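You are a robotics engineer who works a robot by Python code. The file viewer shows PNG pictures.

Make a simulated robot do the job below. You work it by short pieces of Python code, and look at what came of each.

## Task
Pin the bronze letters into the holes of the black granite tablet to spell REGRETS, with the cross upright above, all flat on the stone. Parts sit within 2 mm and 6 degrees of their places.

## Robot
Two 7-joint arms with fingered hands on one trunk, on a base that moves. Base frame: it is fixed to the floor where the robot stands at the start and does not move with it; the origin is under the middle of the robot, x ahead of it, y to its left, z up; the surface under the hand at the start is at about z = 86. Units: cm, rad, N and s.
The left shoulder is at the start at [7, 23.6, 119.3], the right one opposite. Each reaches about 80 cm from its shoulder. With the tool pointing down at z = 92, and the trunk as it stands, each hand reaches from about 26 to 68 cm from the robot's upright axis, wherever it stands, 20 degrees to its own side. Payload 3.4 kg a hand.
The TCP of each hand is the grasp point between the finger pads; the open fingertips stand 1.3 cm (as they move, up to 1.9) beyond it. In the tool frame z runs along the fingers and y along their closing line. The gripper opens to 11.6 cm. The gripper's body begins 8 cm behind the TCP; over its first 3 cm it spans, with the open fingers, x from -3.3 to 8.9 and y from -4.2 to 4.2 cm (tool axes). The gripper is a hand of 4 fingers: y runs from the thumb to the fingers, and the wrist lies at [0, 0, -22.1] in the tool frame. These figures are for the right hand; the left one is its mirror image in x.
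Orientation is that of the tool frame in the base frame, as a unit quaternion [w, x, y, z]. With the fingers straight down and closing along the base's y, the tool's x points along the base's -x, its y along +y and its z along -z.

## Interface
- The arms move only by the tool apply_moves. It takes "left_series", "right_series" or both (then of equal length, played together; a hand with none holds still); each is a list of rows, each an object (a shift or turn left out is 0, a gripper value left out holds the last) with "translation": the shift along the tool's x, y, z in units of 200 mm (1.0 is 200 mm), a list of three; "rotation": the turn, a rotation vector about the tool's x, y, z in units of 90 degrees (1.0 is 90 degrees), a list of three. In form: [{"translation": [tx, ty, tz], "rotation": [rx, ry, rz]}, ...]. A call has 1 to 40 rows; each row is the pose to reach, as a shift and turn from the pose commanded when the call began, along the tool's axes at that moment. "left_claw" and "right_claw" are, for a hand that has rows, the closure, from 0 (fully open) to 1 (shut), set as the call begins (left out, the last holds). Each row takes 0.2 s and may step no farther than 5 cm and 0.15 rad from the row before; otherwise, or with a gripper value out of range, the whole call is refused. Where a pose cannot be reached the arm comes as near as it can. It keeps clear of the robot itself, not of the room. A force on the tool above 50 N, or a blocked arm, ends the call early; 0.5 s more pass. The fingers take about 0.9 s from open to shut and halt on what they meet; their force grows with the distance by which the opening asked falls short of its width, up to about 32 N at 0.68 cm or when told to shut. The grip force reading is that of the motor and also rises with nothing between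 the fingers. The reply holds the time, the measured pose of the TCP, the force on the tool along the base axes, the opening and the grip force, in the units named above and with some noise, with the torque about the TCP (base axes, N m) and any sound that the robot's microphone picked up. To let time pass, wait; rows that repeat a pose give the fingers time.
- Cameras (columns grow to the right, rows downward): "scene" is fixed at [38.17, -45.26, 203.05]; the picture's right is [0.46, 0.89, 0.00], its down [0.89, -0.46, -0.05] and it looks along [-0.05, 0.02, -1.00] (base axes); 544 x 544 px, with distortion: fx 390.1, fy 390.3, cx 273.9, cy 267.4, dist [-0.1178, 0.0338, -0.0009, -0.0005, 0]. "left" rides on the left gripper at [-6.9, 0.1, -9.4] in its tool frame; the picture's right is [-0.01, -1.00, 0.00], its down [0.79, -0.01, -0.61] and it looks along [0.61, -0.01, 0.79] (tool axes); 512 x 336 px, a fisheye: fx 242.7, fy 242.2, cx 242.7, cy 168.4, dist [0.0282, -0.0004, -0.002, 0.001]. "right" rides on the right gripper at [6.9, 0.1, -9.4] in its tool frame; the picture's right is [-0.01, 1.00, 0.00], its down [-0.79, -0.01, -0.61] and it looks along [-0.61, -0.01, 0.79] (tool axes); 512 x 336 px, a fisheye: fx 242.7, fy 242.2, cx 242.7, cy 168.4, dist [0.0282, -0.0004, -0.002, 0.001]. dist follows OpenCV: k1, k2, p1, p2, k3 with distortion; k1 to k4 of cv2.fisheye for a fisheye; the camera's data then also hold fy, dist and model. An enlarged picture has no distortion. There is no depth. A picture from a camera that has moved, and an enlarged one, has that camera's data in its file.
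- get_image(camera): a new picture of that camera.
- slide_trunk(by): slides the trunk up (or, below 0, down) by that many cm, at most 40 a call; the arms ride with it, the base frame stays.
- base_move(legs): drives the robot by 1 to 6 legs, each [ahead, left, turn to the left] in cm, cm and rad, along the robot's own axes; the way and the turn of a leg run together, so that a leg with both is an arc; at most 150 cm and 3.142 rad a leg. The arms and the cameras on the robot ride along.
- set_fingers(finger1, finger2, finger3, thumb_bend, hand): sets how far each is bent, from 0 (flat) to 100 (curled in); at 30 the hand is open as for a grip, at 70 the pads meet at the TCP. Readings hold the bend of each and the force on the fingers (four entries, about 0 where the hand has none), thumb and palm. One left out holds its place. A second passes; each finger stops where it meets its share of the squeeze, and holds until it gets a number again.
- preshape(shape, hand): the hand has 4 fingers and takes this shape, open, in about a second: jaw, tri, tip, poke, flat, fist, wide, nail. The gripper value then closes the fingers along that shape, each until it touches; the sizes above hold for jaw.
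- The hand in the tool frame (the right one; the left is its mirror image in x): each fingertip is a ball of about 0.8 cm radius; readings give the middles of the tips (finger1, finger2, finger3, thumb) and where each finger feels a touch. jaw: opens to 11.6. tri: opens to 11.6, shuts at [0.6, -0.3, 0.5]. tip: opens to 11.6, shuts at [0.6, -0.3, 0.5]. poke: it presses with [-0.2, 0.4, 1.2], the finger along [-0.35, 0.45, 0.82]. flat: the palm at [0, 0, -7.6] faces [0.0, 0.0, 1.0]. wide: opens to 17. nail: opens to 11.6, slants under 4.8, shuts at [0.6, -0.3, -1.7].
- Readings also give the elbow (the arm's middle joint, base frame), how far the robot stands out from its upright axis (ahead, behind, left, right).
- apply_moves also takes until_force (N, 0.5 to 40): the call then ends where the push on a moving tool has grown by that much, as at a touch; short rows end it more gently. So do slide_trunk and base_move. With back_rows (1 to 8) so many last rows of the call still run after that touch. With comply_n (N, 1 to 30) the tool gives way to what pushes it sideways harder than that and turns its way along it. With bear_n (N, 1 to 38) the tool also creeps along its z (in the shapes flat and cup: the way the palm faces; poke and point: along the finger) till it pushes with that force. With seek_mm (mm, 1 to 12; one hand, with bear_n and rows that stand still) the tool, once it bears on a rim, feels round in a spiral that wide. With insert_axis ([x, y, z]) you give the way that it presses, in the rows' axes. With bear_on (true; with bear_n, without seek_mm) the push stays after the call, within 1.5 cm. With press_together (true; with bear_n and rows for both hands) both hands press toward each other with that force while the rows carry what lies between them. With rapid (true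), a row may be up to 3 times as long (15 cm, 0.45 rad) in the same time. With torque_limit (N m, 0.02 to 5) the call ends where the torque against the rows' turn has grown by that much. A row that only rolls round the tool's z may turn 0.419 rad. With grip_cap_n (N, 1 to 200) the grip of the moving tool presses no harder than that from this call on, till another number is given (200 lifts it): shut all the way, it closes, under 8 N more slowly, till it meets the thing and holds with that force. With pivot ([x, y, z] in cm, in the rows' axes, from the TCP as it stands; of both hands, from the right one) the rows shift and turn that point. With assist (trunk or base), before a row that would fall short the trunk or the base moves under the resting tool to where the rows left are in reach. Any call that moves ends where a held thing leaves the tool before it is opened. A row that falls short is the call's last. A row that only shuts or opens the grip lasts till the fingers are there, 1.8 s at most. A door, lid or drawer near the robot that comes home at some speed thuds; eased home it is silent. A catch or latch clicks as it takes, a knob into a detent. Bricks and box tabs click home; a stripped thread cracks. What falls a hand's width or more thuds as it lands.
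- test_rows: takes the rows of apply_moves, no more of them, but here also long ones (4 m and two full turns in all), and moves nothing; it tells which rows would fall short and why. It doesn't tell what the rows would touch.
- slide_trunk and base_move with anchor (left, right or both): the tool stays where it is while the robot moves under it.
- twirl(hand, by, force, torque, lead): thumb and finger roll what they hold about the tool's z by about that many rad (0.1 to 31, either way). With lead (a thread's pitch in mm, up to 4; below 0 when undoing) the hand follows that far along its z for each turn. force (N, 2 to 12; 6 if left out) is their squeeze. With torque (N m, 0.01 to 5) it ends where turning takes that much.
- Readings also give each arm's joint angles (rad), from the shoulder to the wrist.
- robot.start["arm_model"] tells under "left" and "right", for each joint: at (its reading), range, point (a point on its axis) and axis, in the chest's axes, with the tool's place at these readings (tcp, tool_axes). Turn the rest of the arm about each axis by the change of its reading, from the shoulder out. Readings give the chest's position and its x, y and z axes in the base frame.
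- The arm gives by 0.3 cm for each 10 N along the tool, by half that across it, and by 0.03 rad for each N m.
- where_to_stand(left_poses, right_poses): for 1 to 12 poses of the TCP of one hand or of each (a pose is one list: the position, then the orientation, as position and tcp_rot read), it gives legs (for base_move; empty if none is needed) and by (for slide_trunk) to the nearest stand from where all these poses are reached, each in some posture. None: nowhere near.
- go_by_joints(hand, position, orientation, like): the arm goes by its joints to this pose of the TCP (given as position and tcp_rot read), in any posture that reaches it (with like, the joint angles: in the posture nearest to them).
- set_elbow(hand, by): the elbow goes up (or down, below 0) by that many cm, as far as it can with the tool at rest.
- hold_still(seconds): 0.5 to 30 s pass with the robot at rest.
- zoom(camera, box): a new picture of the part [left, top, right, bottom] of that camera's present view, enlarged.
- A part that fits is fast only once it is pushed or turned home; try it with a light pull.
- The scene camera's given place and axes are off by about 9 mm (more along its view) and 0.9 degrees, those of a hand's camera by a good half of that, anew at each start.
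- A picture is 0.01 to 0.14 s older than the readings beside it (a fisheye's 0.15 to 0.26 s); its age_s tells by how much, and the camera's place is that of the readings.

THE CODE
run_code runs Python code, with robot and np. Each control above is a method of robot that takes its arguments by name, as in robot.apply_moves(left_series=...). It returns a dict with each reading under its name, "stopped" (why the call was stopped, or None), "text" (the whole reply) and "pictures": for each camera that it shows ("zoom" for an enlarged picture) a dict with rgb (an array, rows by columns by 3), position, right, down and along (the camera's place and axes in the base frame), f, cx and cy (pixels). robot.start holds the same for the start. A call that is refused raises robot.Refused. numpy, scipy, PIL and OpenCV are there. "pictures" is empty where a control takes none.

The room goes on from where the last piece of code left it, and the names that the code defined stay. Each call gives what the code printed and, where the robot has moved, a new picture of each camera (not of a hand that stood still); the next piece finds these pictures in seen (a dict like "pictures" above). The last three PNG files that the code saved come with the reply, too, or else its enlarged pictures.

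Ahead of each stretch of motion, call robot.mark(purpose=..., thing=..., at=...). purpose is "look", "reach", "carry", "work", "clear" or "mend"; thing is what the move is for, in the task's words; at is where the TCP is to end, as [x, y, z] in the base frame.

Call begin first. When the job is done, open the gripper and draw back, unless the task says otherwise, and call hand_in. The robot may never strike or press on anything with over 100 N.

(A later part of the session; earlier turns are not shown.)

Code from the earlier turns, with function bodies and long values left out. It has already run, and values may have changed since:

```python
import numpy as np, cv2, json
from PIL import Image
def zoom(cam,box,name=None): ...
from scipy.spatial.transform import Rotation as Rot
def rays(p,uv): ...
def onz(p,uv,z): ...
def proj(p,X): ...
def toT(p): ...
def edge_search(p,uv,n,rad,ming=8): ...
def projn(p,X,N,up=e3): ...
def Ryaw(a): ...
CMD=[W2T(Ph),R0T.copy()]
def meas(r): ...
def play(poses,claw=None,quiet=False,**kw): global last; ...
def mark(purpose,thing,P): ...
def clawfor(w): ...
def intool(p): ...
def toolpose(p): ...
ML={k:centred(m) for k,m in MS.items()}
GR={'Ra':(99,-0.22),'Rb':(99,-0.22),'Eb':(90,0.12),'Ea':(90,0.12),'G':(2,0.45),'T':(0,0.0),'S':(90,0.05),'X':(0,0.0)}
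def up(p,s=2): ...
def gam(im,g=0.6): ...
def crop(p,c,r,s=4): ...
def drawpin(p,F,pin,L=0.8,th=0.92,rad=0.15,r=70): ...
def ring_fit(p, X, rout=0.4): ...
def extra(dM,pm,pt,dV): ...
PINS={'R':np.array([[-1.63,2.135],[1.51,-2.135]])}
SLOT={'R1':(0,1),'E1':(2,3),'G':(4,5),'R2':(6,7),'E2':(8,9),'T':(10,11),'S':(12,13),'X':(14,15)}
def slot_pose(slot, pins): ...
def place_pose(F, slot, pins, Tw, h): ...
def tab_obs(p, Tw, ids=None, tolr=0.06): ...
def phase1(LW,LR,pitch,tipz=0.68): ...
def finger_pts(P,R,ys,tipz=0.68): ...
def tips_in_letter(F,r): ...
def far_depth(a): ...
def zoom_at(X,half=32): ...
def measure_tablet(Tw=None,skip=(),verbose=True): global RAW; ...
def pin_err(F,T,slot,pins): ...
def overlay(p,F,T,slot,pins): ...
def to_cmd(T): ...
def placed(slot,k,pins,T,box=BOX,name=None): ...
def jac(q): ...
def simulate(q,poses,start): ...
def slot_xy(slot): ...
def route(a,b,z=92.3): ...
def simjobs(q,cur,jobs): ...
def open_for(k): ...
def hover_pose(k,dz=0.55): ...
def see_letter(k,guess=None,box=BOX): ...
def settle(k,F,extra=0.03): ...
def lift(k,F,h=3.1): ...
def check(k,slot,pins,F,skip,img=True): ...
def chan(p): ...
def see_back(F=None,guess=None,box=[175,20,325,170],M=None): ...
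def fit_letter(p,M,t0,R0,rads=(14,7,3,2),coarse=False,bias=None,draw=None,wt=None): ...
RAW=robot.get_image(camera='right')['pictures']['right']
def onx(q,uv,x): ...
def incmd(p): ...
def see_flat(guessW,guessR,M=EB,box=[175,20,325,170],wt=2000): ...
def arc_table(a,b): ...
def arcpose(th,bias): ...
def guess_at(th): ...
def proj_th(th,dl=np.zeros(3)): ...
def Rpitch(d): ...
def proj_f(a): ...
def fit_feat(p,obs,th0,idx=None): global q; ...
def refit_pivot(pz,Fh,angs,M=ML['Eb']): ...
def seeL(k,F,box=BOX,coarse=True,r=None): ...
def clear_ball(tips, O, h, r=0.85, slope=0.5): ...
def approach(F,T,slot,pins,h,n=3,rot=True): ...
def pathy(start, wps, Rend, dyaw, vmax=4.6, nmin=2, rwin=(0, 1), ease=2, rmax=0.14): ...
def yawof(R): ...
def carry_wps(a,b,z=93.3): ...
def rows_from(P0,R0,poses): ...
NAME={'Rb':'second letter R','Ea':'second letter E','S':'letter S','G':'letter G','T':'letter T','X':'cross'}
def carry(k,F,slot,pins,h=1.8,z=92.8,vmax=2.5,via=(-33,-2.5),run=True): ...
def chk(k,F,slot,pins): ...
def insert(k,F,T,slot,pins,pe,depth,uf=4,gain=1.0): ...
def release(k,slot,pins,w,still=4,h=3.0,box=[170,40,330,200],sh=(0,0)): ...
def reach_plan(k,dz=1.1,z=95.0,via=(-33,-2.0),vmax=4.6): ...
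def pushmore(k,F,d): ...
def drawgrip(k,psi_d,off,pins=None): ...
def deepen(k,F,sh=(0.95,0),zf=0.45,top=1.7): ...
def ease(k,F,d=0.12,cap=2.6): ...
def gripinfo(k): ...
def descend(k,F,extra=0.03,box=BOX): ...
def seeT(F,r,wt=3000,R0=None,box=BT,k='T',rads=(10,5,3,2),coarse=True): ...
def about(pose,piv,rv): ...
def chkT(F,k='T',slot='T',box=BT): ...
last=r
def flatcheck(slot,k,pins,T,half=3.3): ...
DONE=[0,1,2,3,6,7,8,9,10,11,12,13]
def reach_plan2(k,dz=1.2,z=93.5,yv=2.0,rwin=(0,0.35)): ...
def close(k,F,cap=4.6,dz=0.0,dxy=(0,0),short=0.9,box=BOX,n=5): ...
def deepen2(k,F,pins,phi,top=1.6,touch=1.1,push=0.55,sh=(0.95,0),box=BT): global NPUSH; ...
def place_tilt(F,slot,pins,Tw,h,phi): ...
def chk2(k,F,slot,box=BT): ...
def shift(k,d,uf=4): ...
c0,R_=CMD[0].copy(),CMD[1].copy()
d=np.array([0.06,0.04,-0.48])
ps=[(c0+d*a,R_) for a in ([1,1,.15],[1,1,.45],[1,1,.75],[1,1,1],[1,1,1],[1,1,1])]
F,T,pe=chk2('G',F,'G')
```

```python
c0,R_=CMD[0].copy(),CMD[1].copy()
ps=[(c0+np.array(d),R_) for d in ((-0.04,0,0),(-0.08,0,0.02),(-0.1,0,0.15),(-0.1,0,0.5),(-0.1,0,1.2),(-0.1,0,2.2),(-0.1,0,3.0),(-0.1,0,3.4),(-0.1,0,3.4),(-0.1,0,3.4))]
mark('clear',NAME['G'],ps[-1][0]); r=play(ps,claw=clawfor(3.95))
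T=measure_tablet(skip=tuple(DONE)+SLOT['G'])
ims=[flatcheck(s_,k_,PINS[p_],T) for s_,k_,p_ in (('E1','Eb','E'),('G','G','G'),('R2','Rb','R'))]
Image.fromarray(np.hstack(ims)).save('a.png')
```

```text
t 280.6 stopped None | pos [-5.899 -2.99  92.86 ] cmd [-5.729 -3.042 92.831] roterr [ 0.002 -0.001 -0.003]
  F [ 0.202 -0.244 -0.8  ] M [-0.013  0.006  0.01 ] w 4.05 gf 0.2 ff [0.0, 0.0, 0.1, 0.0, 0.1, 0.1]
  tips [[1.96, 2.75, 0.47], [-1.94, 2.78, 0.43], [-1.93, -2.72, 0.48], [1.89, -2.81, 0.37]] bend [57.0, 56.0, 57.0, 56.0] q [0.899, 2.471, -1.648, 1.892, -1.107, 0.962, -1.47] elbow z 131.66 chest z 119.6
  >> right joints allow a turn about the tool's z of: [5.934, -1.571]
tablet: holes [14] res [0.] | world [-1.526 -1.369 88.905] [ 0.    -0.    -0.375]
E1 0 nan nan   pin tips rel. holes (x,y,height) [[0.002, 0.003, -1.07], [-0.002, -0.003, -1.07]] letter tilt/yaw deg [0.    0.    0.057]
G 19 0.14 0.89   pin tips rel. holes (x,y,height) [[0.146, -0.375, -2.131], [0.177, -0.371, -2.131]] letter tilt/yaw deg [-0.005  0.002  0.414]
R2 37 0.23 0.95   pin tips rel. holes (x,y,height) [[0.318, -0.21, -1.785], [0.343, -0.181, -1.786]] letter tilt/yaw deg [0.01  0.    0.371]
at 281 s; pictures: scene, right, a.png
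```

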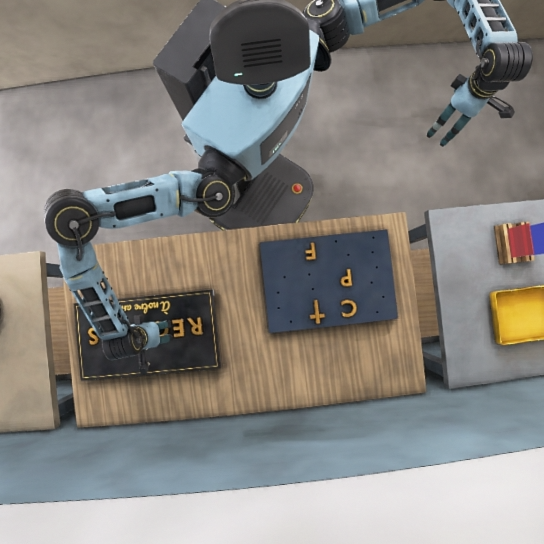

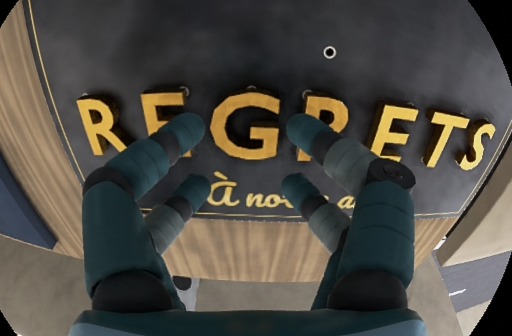

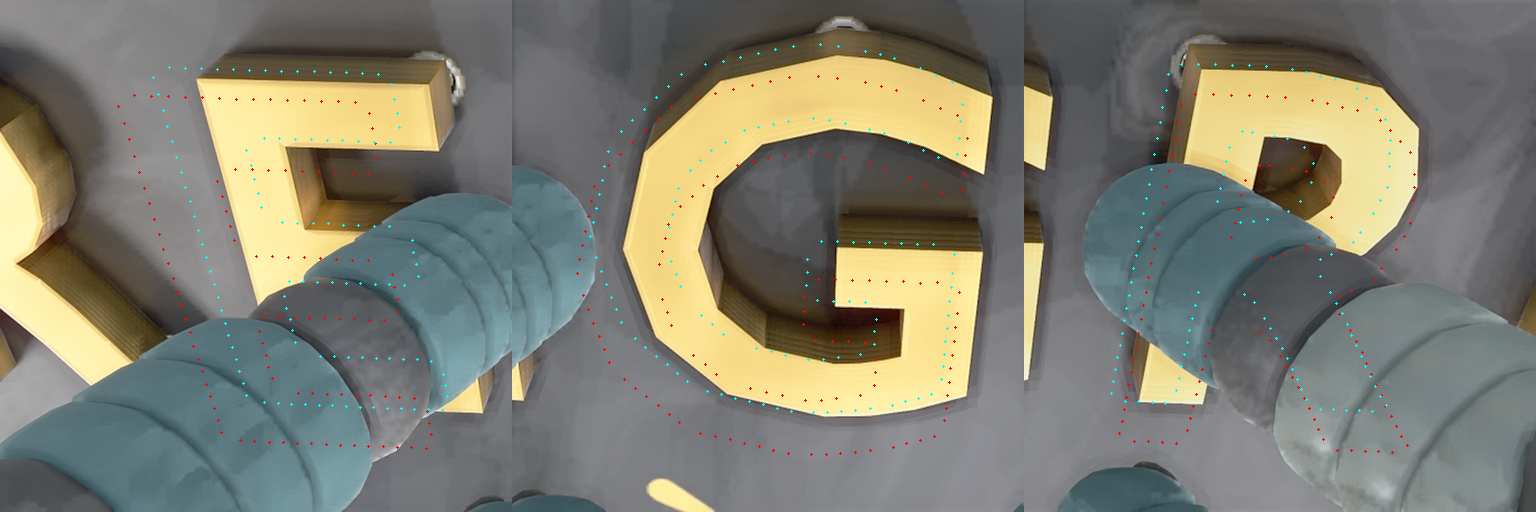

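```python
ALL=[('R1','Ra','R'),('E1','Eb','E'),('G','G','G'),('R2','Rb','R'),('E2','Ea','E'),('T','T','T'),('S','S','S')]
def survey(items=ALL,T0=None,show_=True):
    global RAW
    RAW=robot.get_image(camera='right')['pictures']['right']; Pt,Rt=toolpose(RAW); q0=intool(RAW)
    T=(Rt.T@(np.array([-1.1,-1.55,87.8])-Pt),Rt.T) if T0 is None else T0
    out={}; ims=[]
    for slot,k,pn in items:
        tl_,Rl=slot_pose(slot,PINS[pn]); t0=T[0]+T[1]@tl_; R0=T[1]@Rl
        uv=proj(q0,ML[k]['P']@R0.T+t0); c=(uv.min(0)+uv.max(0))/2; h=max(44,(uv.max(0)-uv.min(0)).max()/2+12)
        c=np.clip(c,h,[512-h,336-h]); b=[int(c[0]-h),int(c[1]-h),int(c[0]-h)+int(2*h),int(c[1]-h)+int(2*h)]
        p=zoom('right',b); Fp=fit_letter(p,ML[k],t0,R0,coarse=True,rads=(12,7,3,2),wt=30,draw=True)
        W=Pt+Rt@Fp['t']; WR=Rt@Fp['R']; out[slot]=(W,WR,Fp)
        print('%-3s n %3d rms %.2f b %.3f'%(slot,Fp['n'],Fp['rms'],Fp['b']),'centre - slot',(W-tl_).round(2),'tilt/yaw',np.degrees(Rot.from_matrix(WR@Rl.T).as_rotvec()).round(1))
        ims.append(cv2.resize(Fp['im'],(384,384)))
    while len(ims)%4: ims.append(np.zeros_like(ims[0]))
    Image.fromarray(np.vstack([np.hstack(ims[i:i+4]) for i in range(0,len(ims),4)])).save('a.png')
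    return out
S1=survey()
```

```text
R1  n 195 rms 0.15 b -0.005 centre - slot [-1.13 -1.57 87.78] tilt/yaw [-0.   0.  -0.2]
E1  n 112 rms 0.22 b -0.003 centre - slot [-1.14 -1.49 87.78] tilt/yaw [ 0.1 -0.2 -0. ]
G   n 240 rms 0.17 b 0.003 centre - slot [-1.17 -1.54 87.8 ] tilt/yaw [-0.   0.1 -0. ]
R2  n  99 rms 0.25 b 0.004 centre - slot [-1.11 -1.49 87.81] tilt/yaw [0.1 0.1 0.1]
E2  n 167 rms 0.24 b -0.000 centre - slot [-1.21 -1.55 87.81] tilt/yaw [ 0.3 -0.2  0.1]
T   n 162 rms 0.31 b 0.009 centre - slot [-1.26 -1.49 87.78] tilt/yaw [ 0.2 -0.2 -0.1]
S   n  33 rms 0.56 b 0.006 centre - slot [ 0.03 -1.88 86.8 ] tilt/yaw [ 1.5 -0.2  3.4]
at 281 s; pictures: a.png
```

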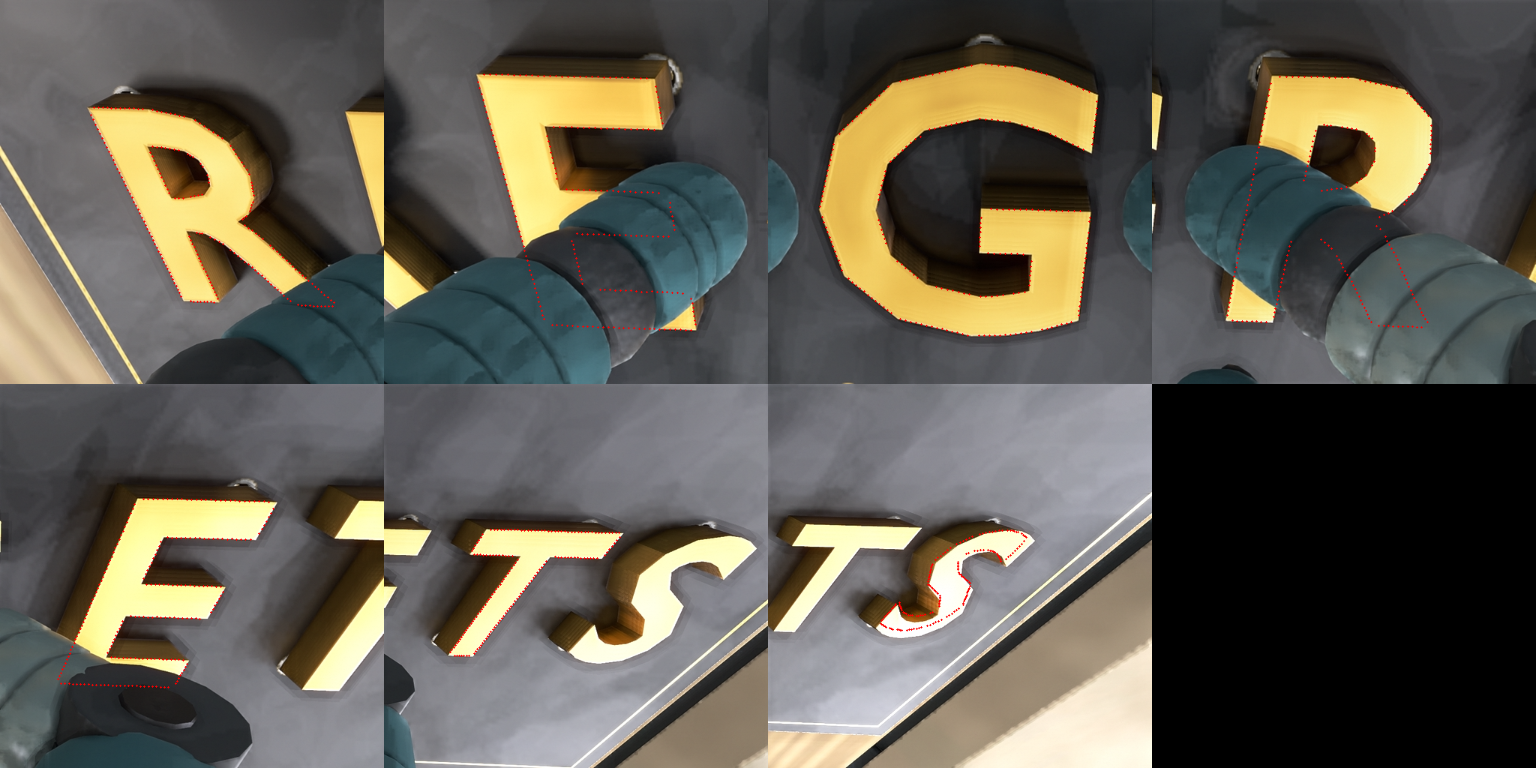

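```python
DONE=list(range(14))
GR['X']=(90,0.93); print(gripinfo('X'))
PINS['X']=np.array([[0,-2.314],[0,2.314]])
ps,Q=reach_plan2('X',dz=1.25,yv=1.0,rwin=(0,0.6))
mark('reach',NAME['X'],ps[-1][0])
r=play(ps,claw=clawfor(1.75))
BX=[160,45,340,225]
F=see_letter('X',box=BX); Image.fromarray(F['im']).save('a.png'); print(tips_in_letter(F,r))
```

```text
(np.float64(1.5707963267948966), array([-0.01,  0.93]), array([1.15, 1.13, 1.13, 1.15]), array([-5.587,  0.   , -1.944, -0.   ]))
15 [-51.41   -2.566  90.576] 1.940000000000143
every row is in reach
margin [1.657 0.113 0.958 0.341 0.925 0.257 1.576] end [  0.685   1.053  -0.697   1.851  -1.938   1.729  -0.105 109.082]
[[-39.7, -2.2, 93.5], [-44.0, -2.3, 93.5], [-48.4, -2.5, 93.2], [-50.8, -2.5, 91.9], [-51.4, -2.6, 90.6], [-51.4, -2.6, 90.6], [-51.4, -2.6, 90.6]]
t 284.5 stopped None | pos [-51.486  -2.473  90.45 ] cmd [-51.41   -2.566  90.576] roterr [-0.004 -0.001 -0.002]
  F [ 0.602  0.662 -0.9  ] M [-0.017 -0.039  0.   ] w 1.83 gf 0.1 ff [0.1, 0.0, 0.0, 0.0, 0.0, 0.1]
  tips [[1.91, 1.64, 0.49], [-1.81, 1.72, 0.49], [-1.86, -1.71, 0.42], [1.88, -1.72, 0.41]] bend [64.0, 64.0, 64.0, 63.0] q [0.7, 1.079, -0.735, 1.852, -1.918, 1.696, -0.103] elbow z 109.66 chest z 119.52
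  >> right joints allow a turn about the tool's z of: [3.142, -2.793]
   fit n 173 rms 0.34 good 0.98   grip error (tool frame) [-0.101  0.045  1.242] rot [ 0.09  -0.359  0.069]
[[ 1.601  2.936  1.219]
 [ 1.685 -0.784  1.196]
 [-1.745 -0.839  1.26 ]
 [-1.759  2.901  1.294]]
at 284 s; pictures: scene, right, a.png
```

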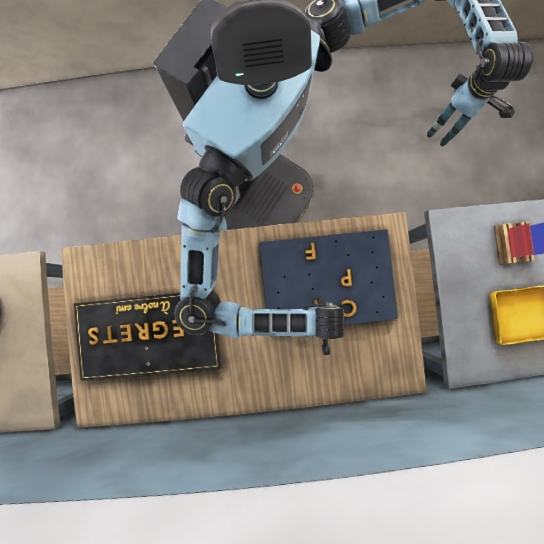

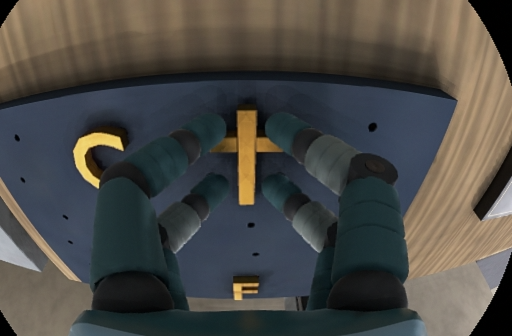

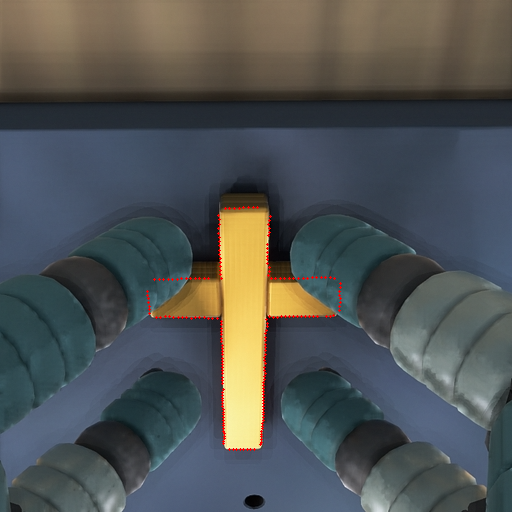

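```python
F['e'][:2]*=0.5
F=descend('X',F,extra=-0.02,box=BX)
```

```text
t 285.7 stopped None | pos [-51.413  -2.467  89.47 ] cmd [-51.387  -2.617  89.354] roterr [-0.002 -0.002 -0.002]
  F [-0.274  0.43   2.6  ] M [0.009 0.004 0.   ] w 1.82 gf 0.0 ff [1.4, 0.0, 1.0, 0.0, 0.1, 0.0]
  tips [[1.91, 1.64, 0.49], [-1.81, 1.72, 0.49], [-1.86, -1.71, 0.42], [1.88, -1.72, 0.41]] bend [64.0, 64.0, 64.0, 63.0] q [0.682, 1.079, -0.744, 1.848, -1.932, 1.672, -0.105] elbow z 109.62 chest z 119.52
  >> right_touch: [[1.97, 1.88, 1.38], -, [-1.71, -1.72, 1.41], -]
  >> right joints allow a turn about the tool's z of: [3.316, -2.793]
   fit n 198 rms 0.49 good 0.93   grip error (tool frame) [-0.079 -0.151  0.077] rot [-0.745  0.515  0.097]
[[ 1.798  2.922 -0.003]
 [ 1.884 -0.798  0.03 ]
 [-1.545 -0.853  0.145]
 [-1.561  2.887  0.121]]
at 286 s; pictures: scene, right, a.png
```

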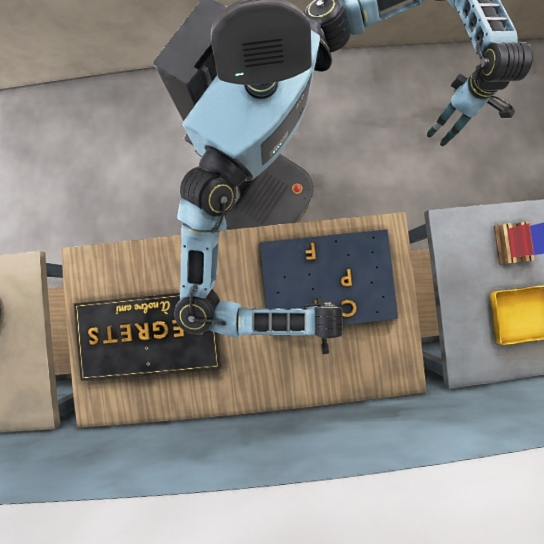

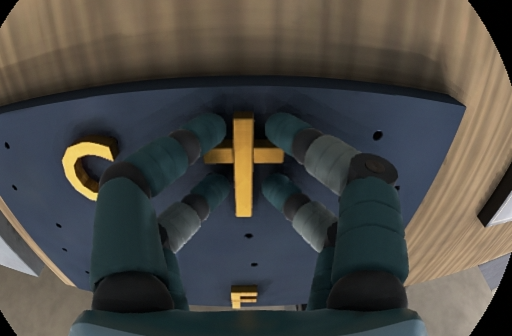

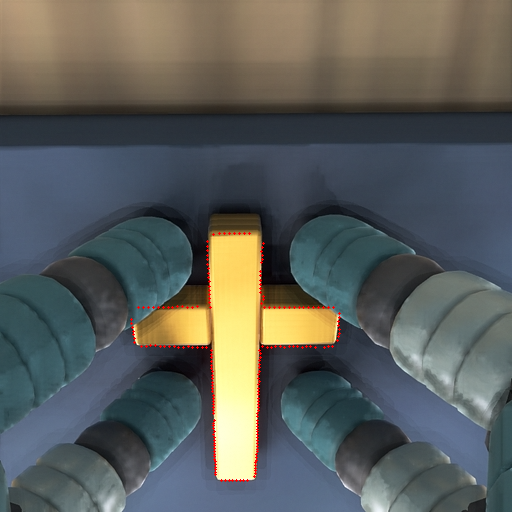

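```python
tg=CMD[0]+np.array([-0.1,0,-0.1])
r=play([(tg,CMD[1].copy())]*6,claw=1.0,grip_cap_n=4.6)
Pt,Rt=meas(r)
F=seeT(F,r,R0=Ryaw(0),k='X',box=BX,rads=(8,4,3,2))
```

```text
t 287.0 stopped None | pos [-51.623  -2.451  89.35 ] cmd [-51.487  -2.617  89.254] roterr [-0.004 -0.003 -0.002]
  F [ 1.185 -0.292  3.2  ] M [ 0.002  0.022 -0.03 ] w 0.71 gf 4.6 ff [5.3, 4.9, 6.4, 0.0, 3.3, 0.1]
  tips [[1.86, 1.04, 0.5], [-1.95, 1.16, 0.45], [-1.95, -1.13, 0.46], [1.88, -1.12, 0.34]] bend [68.0, 68.0, 68.0, 67.0] q [0.686, 1.072, -0.747, 1.841, -1.936, 1.674, -0.105] elbow z 109.54 chest z 119.68
  >> right_touch: [[1.98, 0.82, 0.76], [-1.82, 0.47, 0.61], [-1.69, -0.74, 0.85], [1.83, -0.48, 0.5]]
  >> right joints allow a turn about the tool's z of: [3.316, -2.793]
   fit 132 1.02 0.72 t [-1.245  0.002  1.088] world [-51.467  -3.734  88.175] normal(world) [ 0. -0.  1.]
[[ 0.982  3.131  0.479]
 [ 1.195 -0.675  0.539]
 [-1.094 -0.731  0.531]
 [-1.178  3.099  0.642]]
at 287 s; pictures: scene, right, a.png
```

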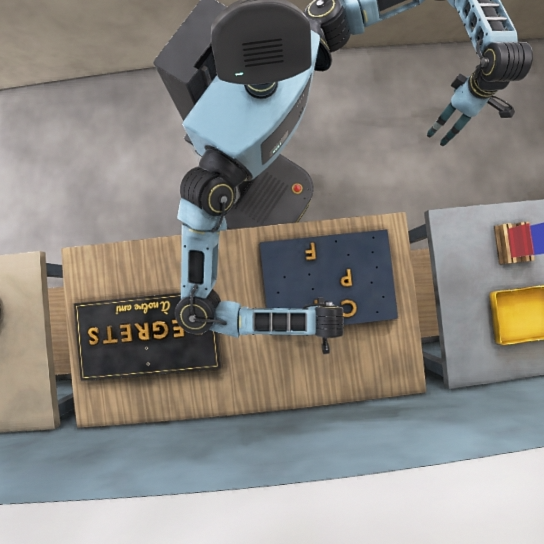

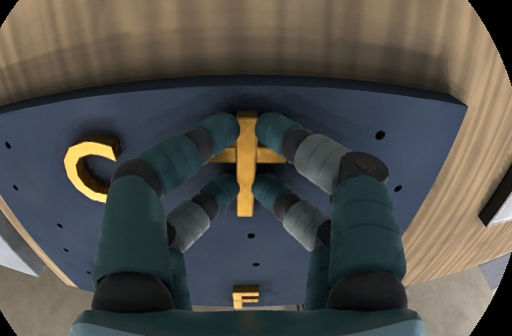

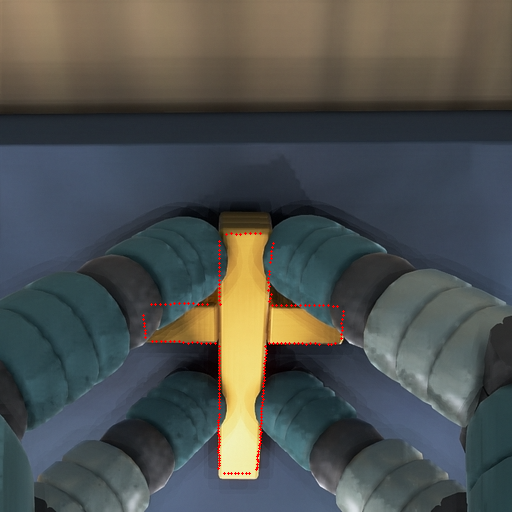

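```python
c0,Rc_=CMD[0].copy(),CMD[1].copy()
prof=[(0,0.6),(0,1.45),(0.25,1.75),(0.9,1.62),(1,1.1),(1,0.72),(1,0.55),(1,0.55),(1,0.55)]
ps=[(c0+np.array([0.95*a,0,z]),Rc_) for a,z in prof]
mark('carry',NAME['X'],ps[-1][0]); r=play(ps)
pz=zoom('right',[190,100,310,225]); Image.fromarray(cv2.resize(gam(pz['rgb'],0.8),None,fx=2,fy=2,interpolation=cv2.INTER_CUBIC)).save('a.png')
```

```text
t 288.9 stopped None | pos [-50.687  -2.486  90.24 ] cmd [-50.537  -2.617  89.804] roterr [-0.     0.002  0.002]
  F [-0.099 -0.575  8.1  ] M [-0.032 -0.001 -0.03 ] w 0.78 gf 4.9 ff [4.5, 5.1, 5.3, 0.1, 4.2, 0.0]
  tips [[1.93, 1.09, 0.39], [-1.95, 0.97, 0.38], [-1.9, -1.1, 0.46], [1.88, -1.12, 0.34]] bend [68.0, 69.0, 68.0, 67.0] q [0.672, 1.114, -0.728, 1.878, -1.908, 1.672, -0.101] elbow z 110.39 chest z 119.68
  >> right_touch: [[1.89, 0.49, 0.38], [-1.87, 0.46, 0.35], [-2.0, -0.52, 0.43], [1.85, -0.48, 0.41]]
  >> right joints allow a turn about the tool's z of: [3.316, -2.793]
at 289 s; pictures: scene, right, a.png
```

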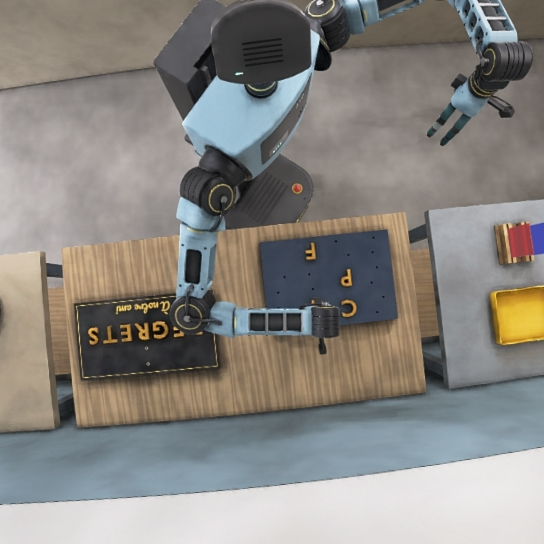

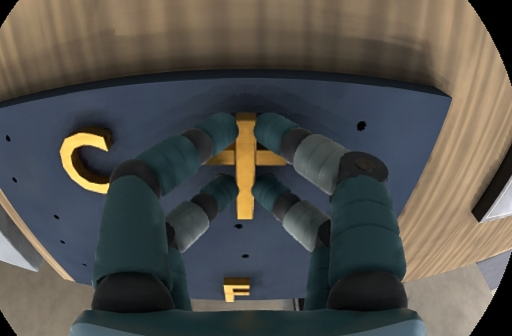

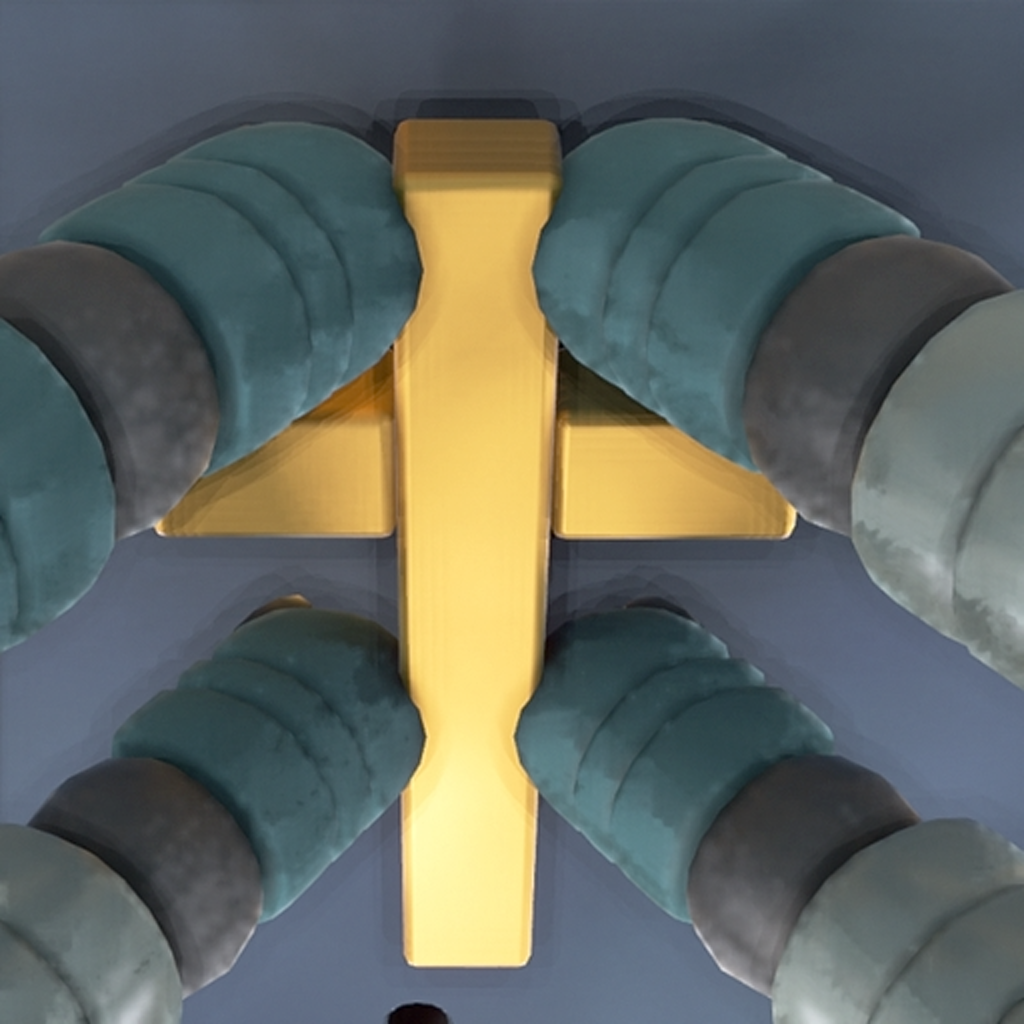

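```python
r=play([(CMD[0]+[0,0,-0.05],CMD[1].copy())]*4,grip_cap_n=2.6)
pz=zoom('right',[190,100,310,225]); Image.fromarray(cv2.resize(gam(pz['rgb'],0.8),None,fx=2,fy=2,interpolation=cv2.INTER_CUBIC)).save('a.png')
pl=robot.get_image(camera='left')['pictures']['left']; ql=toT(pl); c=proj(ql,np.array([-50.5,-3.5,88.5]))[0]; print(c)
pl2=zoom('left',[int(c[0]-25),int(max(0,c[1]-25)),int(c[0]+25),int(max(0,c[1]-25))+50]); Image.fromarray(gam(pl2['rgb'],0.7)).save('b.png')
```

```text
t 289.8 stopped None | pos [-50.544  -2.634  90.06 ] cmd [-50.537  -2.617  89.754] roterr [-0.002 -0.     0.002]
  F [-0.445  0.042  4.4  ] M [ 0.007 -0.019 -0.03 ] w 0.82 gf 2.6 ff [2.6, 3.0, 3.0, 0.0, 2.6, 0.0]
  tips [[1.92, 1.2, 0.47], [-1.89, 1.07, 0.44], [-1.91, -1.05, 0.53], [1.88, -1.12, 0.34]] bend [68.0, 68.0, 68.0, 67.0] q [0.67, 1.114, -0.73, 1.878, -1.909, 1.669, -0.103] elbow z 110.02 chest z 119.67
  >> right_touch: [[1.96, 0.52, 0.45], [-1.9, 0.54, 0.49], [-1.89, -0.51, 0.51], [1.84, -0.49, 0.39]]
  >> right joints allow a turn about the tool's z of: [3.316, -2.793]
[494.84   92.139]
Traceback (most recent call last):
  File "code189", line 4, in <module>
    pl2=zoom('left',[int(c[0]-25),int(max(0,c[1]-25)),int(c[0]+25),int(max(0,c[1]-25))+50]); Image.fromarray(gam(pl2['rgb'],0.7)).save('b.png')
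  File "code2", line 4, in zoom
    z=robot.zoom(camera=cam,box=box)
Refused: 519 is not a number from 0 to 512
at 290 s; pictures: scene, a.png
```

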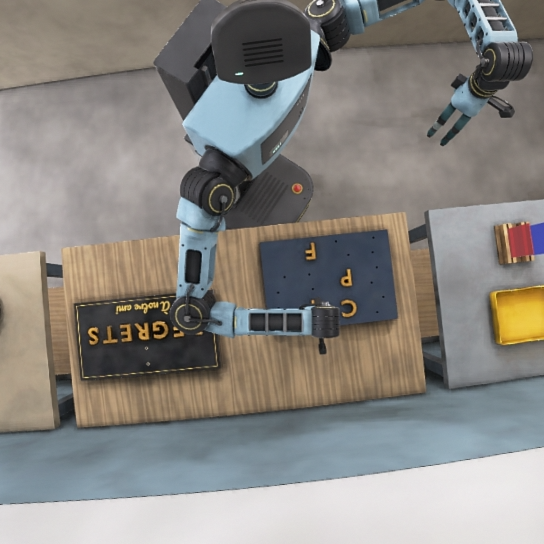

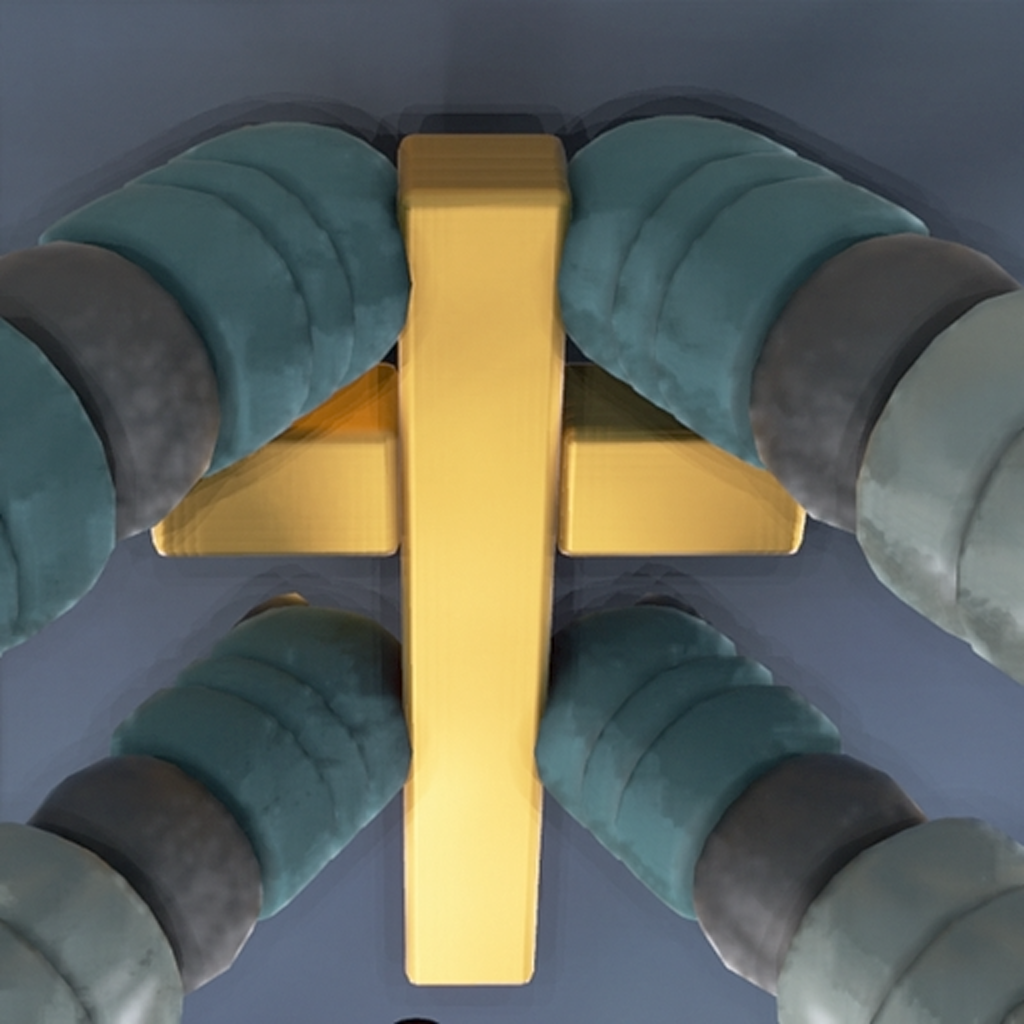

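```python
PX,NX=ML['X']['P'],ML['X']['N']
sel=((np.abs(NX[:,0])>.9)&(np.abs(PX[:,0])<.7)&(((PX[:,1]>-3.25)&(PX[:,1]<-1.9))|((PX[:,1]>-0.3)&(PX[:,1]<0.7))))|((NX[:,1]<-.9)&(PX[:,1]<-3))|((NX[:,1]<-.9)&(PX[:,1]>0)&(np.abs(PX[:,0])>.7)&(np.abs(PX[:,0])<1.95))|((np.abs(NX[:,0])>.9)&(np.abs(PX[:,0])>2)&(PX[:,1]<1.15))
print('sides',PX[(NX[:,0]>.9)&(PX[:,0]<.7),0].mean(),PX[(NX[:,0]<-.9)&(PX[:,0]>-.7),0].mean(),'ends',PX[(NX[:,1]<-.9)&(PX[:,1]<-3),1].mean(),PX[(NX[:,1]>.9)&(PX[:,1]>3),1].mean(),'bar',PX[(NX[:,1]<-.9)&(PX[:,1]>0),1].mean(),PX[(NX[:,1]>.9)&(PX[:,1]<2),1].mean(),PX[(NX[:,0]>.9)&(PX[:,0]>2),0].mean(),PX[(NX[:,0]<-.9)&(PX[:,0]<-2),0].mean())
def seg(a,b,n,nrm): return np.linspace(a,b,n),np.tile(nrm,(n,1))
hw,hl,yb,hb=0.5,3.385,0.80,2.1
segs=[seg([hw,-3.2,-.06],[hw,-1.9,-.06],12,[1,0,0]),seg([-hw,-3.2,-.06],[-hw,-1.9,-.06],12,[-1,0,0]),seg([hw,-.3,-.06],[hw,.65,-.06],9,[1,0,0]),seg([-hw,-.3,-.06],[-hw,.65,-.06],9,[-1,0,0]),
      seg([-.36,-hl,-.02],[.36,-hl,-.02],16,[0,-1,0]),seg([.7,yb,-.02],[1.9,yb,-.02],14,[0,-1,0]),seg([-.7,yb,-.02],[-1.9,yb,-.02],14,[0,-1,0]),
      seg([hb,.92,-.05],[hb,1.12,-.05],8,[1,0,0]),seg([-hb,.92,-.05],[-hb,1.02,-.05],8,[-1,0,0]),seg([-.36,hl,-.87],[.36,hl,-.87],16,[0,1,0])]
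ML['Xg']=dict(P=np.vstack([s_[0] for s_ in segs]),N=np.vstack([s_[1] for s_ in segs]).astype(float))
def seeX(F,wt=5,rads=(14,8,4,2),coarse=False):
    p=zoom('right',[190,100,315,225]); Pt,Rt=toolpose(p)
    Fn=fit_letter(p,ML['Xg'],F['t'],F['R'],rads=rads,coarse=coarse,draw=True,wt=wt,bias=0.0)
    print('   fit',Fn['n'],round(Fn['rms'],2),round(Fn['good'],2),'t',Fn['t'],'world',Pt+Rt@Fn['t'],'normal(world)',Rt@Fn['R'][:,2],'yaw',np.degrees(yawof(Rt@Fn['R'])).round(2)); print(tips_in_letter(Fn,last))
    Image.fromarray(cv2.resize(Fn['im'],None,fx=2,fy=2,interpolation=cv2.INTER_CUBIC)).save('a.png'); return Fn
Pt,Rt=meas(r)
FX=seeX(dict(t=np.array([-1.0,0.02,0.23]),R=Rt.T@Ryaw(0)),wt=100)
pl2=zoom('left',[462,67,512,117]); Image.fromarray(gam(pl2['rgb'],0.7)).save('b.png')
```

```text
sides 0.49702636883060947 -0.5170289034539243 ends -3.3955175615883104 3.393305859515885 bar 0.8047212451775944 1.7892573955607751 2.098866159127761 -2.1172342459023406
   fit 118 0.37 0.91 t [-1.046 -0.017  0.353] world [-50.52   -3.6    89.607] normal(world) [0.006 0.023 1.   ] yaw -0.75
[[ 1.201  2.985 -0.145]
 [ 1.119 -0.826 -0.198]
 [-1.    -0.87  -0.301]
 [-1.119  2.913 -0.03 ]]
at 290 s; pictures: a.png, b.png
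```

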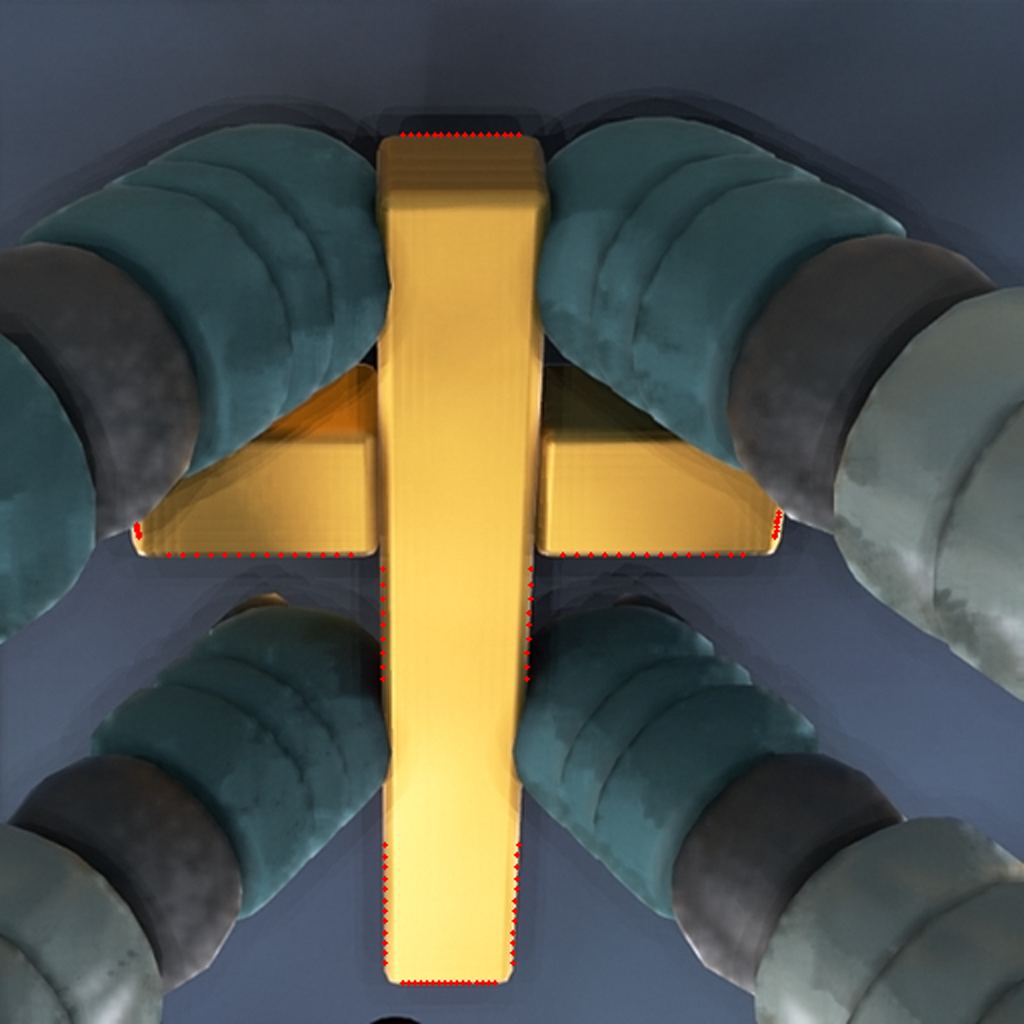

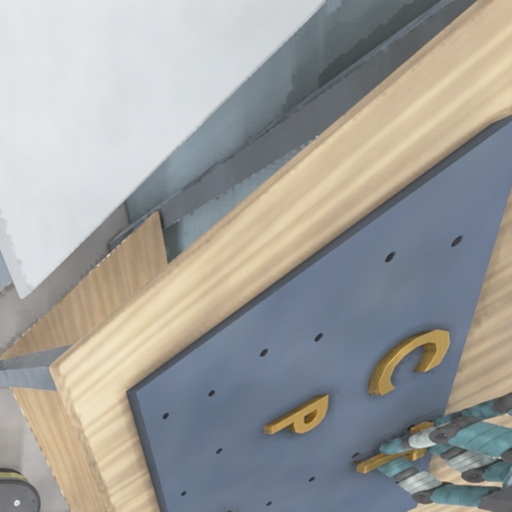

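```python
pC=F['p']; qC=intool(pC); qN=intool(FX['p'])
for uC,uN in (((238,479),(224.5,491.5)),((245,211.5),(230.5,67.5))):
    dC=rays(qC,np.array([uC],float))[0]; dN=rays(qN,np.array([uN],float))[0]; o=qC['position']
    z0=0.627 if uC[1]>300 else 0.627+0.85
    X=o+dC*(z0-o[2])/dC[2]; s_=(X[0]-o[0])/dN[0]; print(X,(o+dN*s_),'slide',z0-(o+dN*s_)[2])
d=rays(toT(pl2),np.array([[395.,455.]]))[0]; c=proj(ql,ql['position']+d*50)[0]; print(c)
h=5
pl3=zoom('left',[int(c[0]-h),int(c[1]-2*h),int(c[0]+h),int(c[1]+2*h)]); Image.fromarray(gam(pl3['rgb'],0.7)).save('b.png'); print(pl3['f'],pl3['rgb'].shape)
```

```text
[-4.326 -0.087  0.627] [-4.326 -0.051  0.205] slide 0.42198086087129316
[2.421 0.056 1.477] [2.421 0.019 1.062] slide 0.4150571560637313
[497.694  94.763]
1910.0 (512, 512, 3)
at 290 s; pictures: b.png
```

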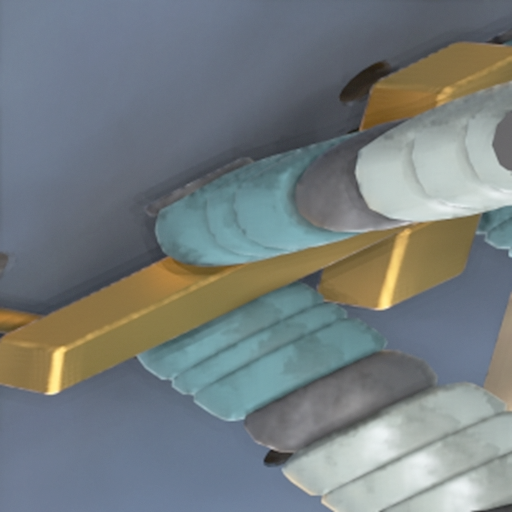

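```python
d=rays(toT(pl3),np.array([[90.,310.]]))[0]; c=proj(ql,ql['position']+d*50)[0]; print(c)
pl4=zoom('left',[int(c[0]-5),int(c[1]-8),int(c[0]+5),int(c[1]+8)]); q4=toT(pl4); print(pl4['f'])
Pt,Rt=meas(r); Rw=Ryaw(np.radians(-0.6)); Wc=Pt+Rt@np.array([-0.96,-0.015,0.205])
im=cv2.resize(gam(pl4['rgb'],0.7),None,fx=2,fy=2,interpolation=cv2.INTER_CUBIC)
CB=np.array([[x,y,z] for y in (-3.39,) for x in (-.5,.5) for z in (0,-.9)]+[[0,-2.314,-0.9],[0,-2.314,-1.97]])
print((proj(q4,CB@Rw.T+Wc)*2).round(0))
for u_ in proj(q4,CB@Rw.T+Wc): cv2.circle(im,(int(u_[0]*2),int(u_[1]*2)),3,(255,0,0),-1)
Image.fromarray(im).save('b.png')
```

```text
[491.747  95.646]
1910.0
[[383. 659.]
 [255. 634.]
 [368. 754.]
 [242. 727.]
 [415. 600.]
 [265. 571.]]
at 290 s; pictures: b.png
```

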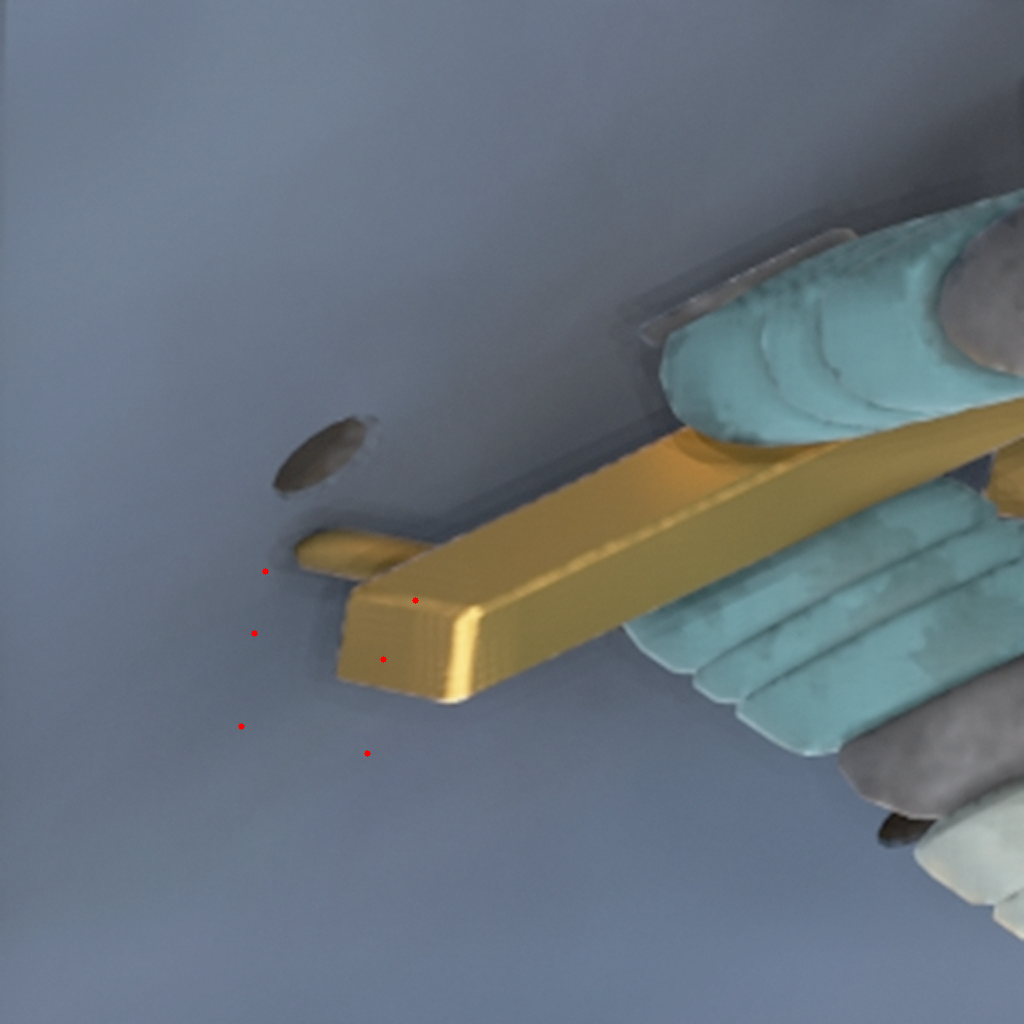

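```python
q3=toT(pl3)
off=np.array([90.5,-47])/2
# shift the pose so that the foot matches, then look where the upper mat hole lies
dW=q4['right']*off[0]/1910*np.linalg.norm(Wc-q4['position'])+q4['down']*off[1]/1910*np.linalg.norm(Wc-q4['position'])
Wl=Wc+dW; zt=Wl[2]-1.97
print('lower hole',(onz(q4,np.array([[322/2,455/2]]),zt)[0]-Wl)@Rw,'tip',(onz(q4,np.array([[294/2,550/2]]),zt)[0]-Wl)@Rw,'upper hole',(onz(q3,np.array([[365.,82.]]),zt)[0]-Wl)@Rw)
print('bar corner check',proj(q3,np.array([[2.1,.8,0],[2.1,1.79,0],[2.1,.8,-.9]])@Rw.T+Wl).round(0))
# calibrate
Pt,Rt=meas(r); Rl=Rt.T@Ryaw(np.radians(-0.75)); Rl=Rot.from_rotvec(Rl[:,1]*0.006).as_matrix()@Rl
t_=np.array([-0.96,FX['t'][1],0.205]); qx=intool(FX['p']); chan(qx)
M=ML['Xg']; P_=M['P'].copy(); k0=0
for s_ in segs:
    n_=len(s_[0]); idx=slice(k0,k0+n_); k0+=n_
    uv,nn=projn(qx,P_[idx]@Rl.T+t_,M['N'][idx]@Rl.T,Rl[:,2]); E,ok=edge_search(qx,uv,nn,7,ming=4)
    uv2=proj(qx,(P_[idx]+0.1*M['N'][idx])@Rl.T+t_); sc_=((uv2-uv)*nn).sum(1)/0.1
    dd=np.median((((E-uv)*nn).sum(1)/sc_)[ok]); print(s_[0][0],s_[1][0],ok.sum(),round(dd,3))
    P_[idx]+=dd*M['N'][idx]
Xg_new=dict(P=P_,N=M['N'])
```

```text
lower hole [-0.956 -3.17  -1.97 ] tip [-0.023 -3.269 -1.97 ] upper hole [-0.982  1.527 -1.97 ]
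bar corner check [[425. 290.]
 [511. 251.]
 [352. 279.]]
[ 0.5  -3.2  -0.06] [1 0 0] 12 0.001
[-0.5  -3.2  -0.06] [-1  0  0] 12 -0.003
[ 0.5  -0.3  -0.06] [1 0 0] 9 -0.01
[-0.5  -0.3  -0.06] [-1  0  0] 9 -0.05
[-0.36  -3.385 -0.02 ] [ 0 -1  0] 16 0.007
[ 0.7   0.8  -0.02] [ 0 -1  0] 14 -0.045
[-0.7   0.8  -0.02] [ 0 -1  0] 14 -0.05
[ 2.1   0.92 -0.05] [1 0 0] 8 -0.012
[-2.1   0.92 -0.05] [-1  0  0] 8 0.009
[-0.36   3.385 -0.87 ] [0 1 0] 16 -0.007
at 290 s; pictures: none, as the robot has not moved
```

```python
dep=(Wc-q4['position'])@q4['along']
Wl=Wc+(q4['right']*off[0]+q4['down']*off[1])/1910*dep; zt=Wl[2]-1.97
print('foot check',(proj(q4,CB[:4]@Rw.T+Wl)*2).round(0).tolist())
print('lower hole',(onz(q4,np.array([[322/2,455/2]]),zt)[0]-Wl)@Rw,'tip',(onz(q4,np.array([[294/2,550/2]]),zt)[0]-Wl)@Rw,'upper hole',(onz(q3,np.array([[365.,82.]]),zt)[0]-Wl)@Rw)
print('bar corner check',proj(q3,np.array([[2.1,.8,0],[2.1,1.79,0],[2.1,.8,-.9]])@Rw.T+Wl).round(0).tolist())
im=cv2.resize(gam(pl4['rgb'],0.7),None,fx=2,fy=2,interpolation=cv2.INTER_CUBIC)
def line(im,q_,A_,B_,col):
    a_,b_=proj(q_,np.array([A_,B_],float)@Rw.T+Wl)*2; cv2.line(im,tuple(np.round(a_).astype(int)),tuple(np.round(b_).astype(int)),col,1)
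for x in (-.5,.5):
    for z in (0,-.9): line(im,q4,[x,-3.39,z],[x,0,z],(255,0,0))
    line(im,q4,[x,-3.39,0],[x,-3.39,-.9],(255,0,0))
for z in (0,-.9): line(im,q4,[-.5,-3.39,z],[.5,-3.39,z],(255,0,0))
a=np.linspace(0,2*np.pi,25)
for z in (-0.9,-1.35,-1.8):
    C=np.c_[.175*np.cos(a),-2.65+.175*np.sin(a),np.full(25,z)]; cv2.polylines(im,[np.round(proj(q4,C@Rw.T+Wl)*2).astype(np.int32)],True,(0,255,0),1)
line(im,q4,[0,-2.65,-1.8],[0,-2.65,-1.97],(0,255,0))
Image.fromarray(cv2.resize(im[380:760,220:600],None,fx=2.5,fy=2.5,interpolation=cv2.INTER_CUBIC)).save('b.png')
```

```text
foot check [[471.0, 614.0], [341.0, 589.0], [454.0, 709.0], [326.0, 683.0]]
lower hole [-0.981 -2.583 -1.97 ] tip [-0.055 -2.682 -1.97 ] upper hole [-1.007  2.082 -1.97 ]
bar corner check [[378.0, 315.0], [463.0, 275.0], [306.0, 303.0]]
at 290 s; pictures: b.png
```

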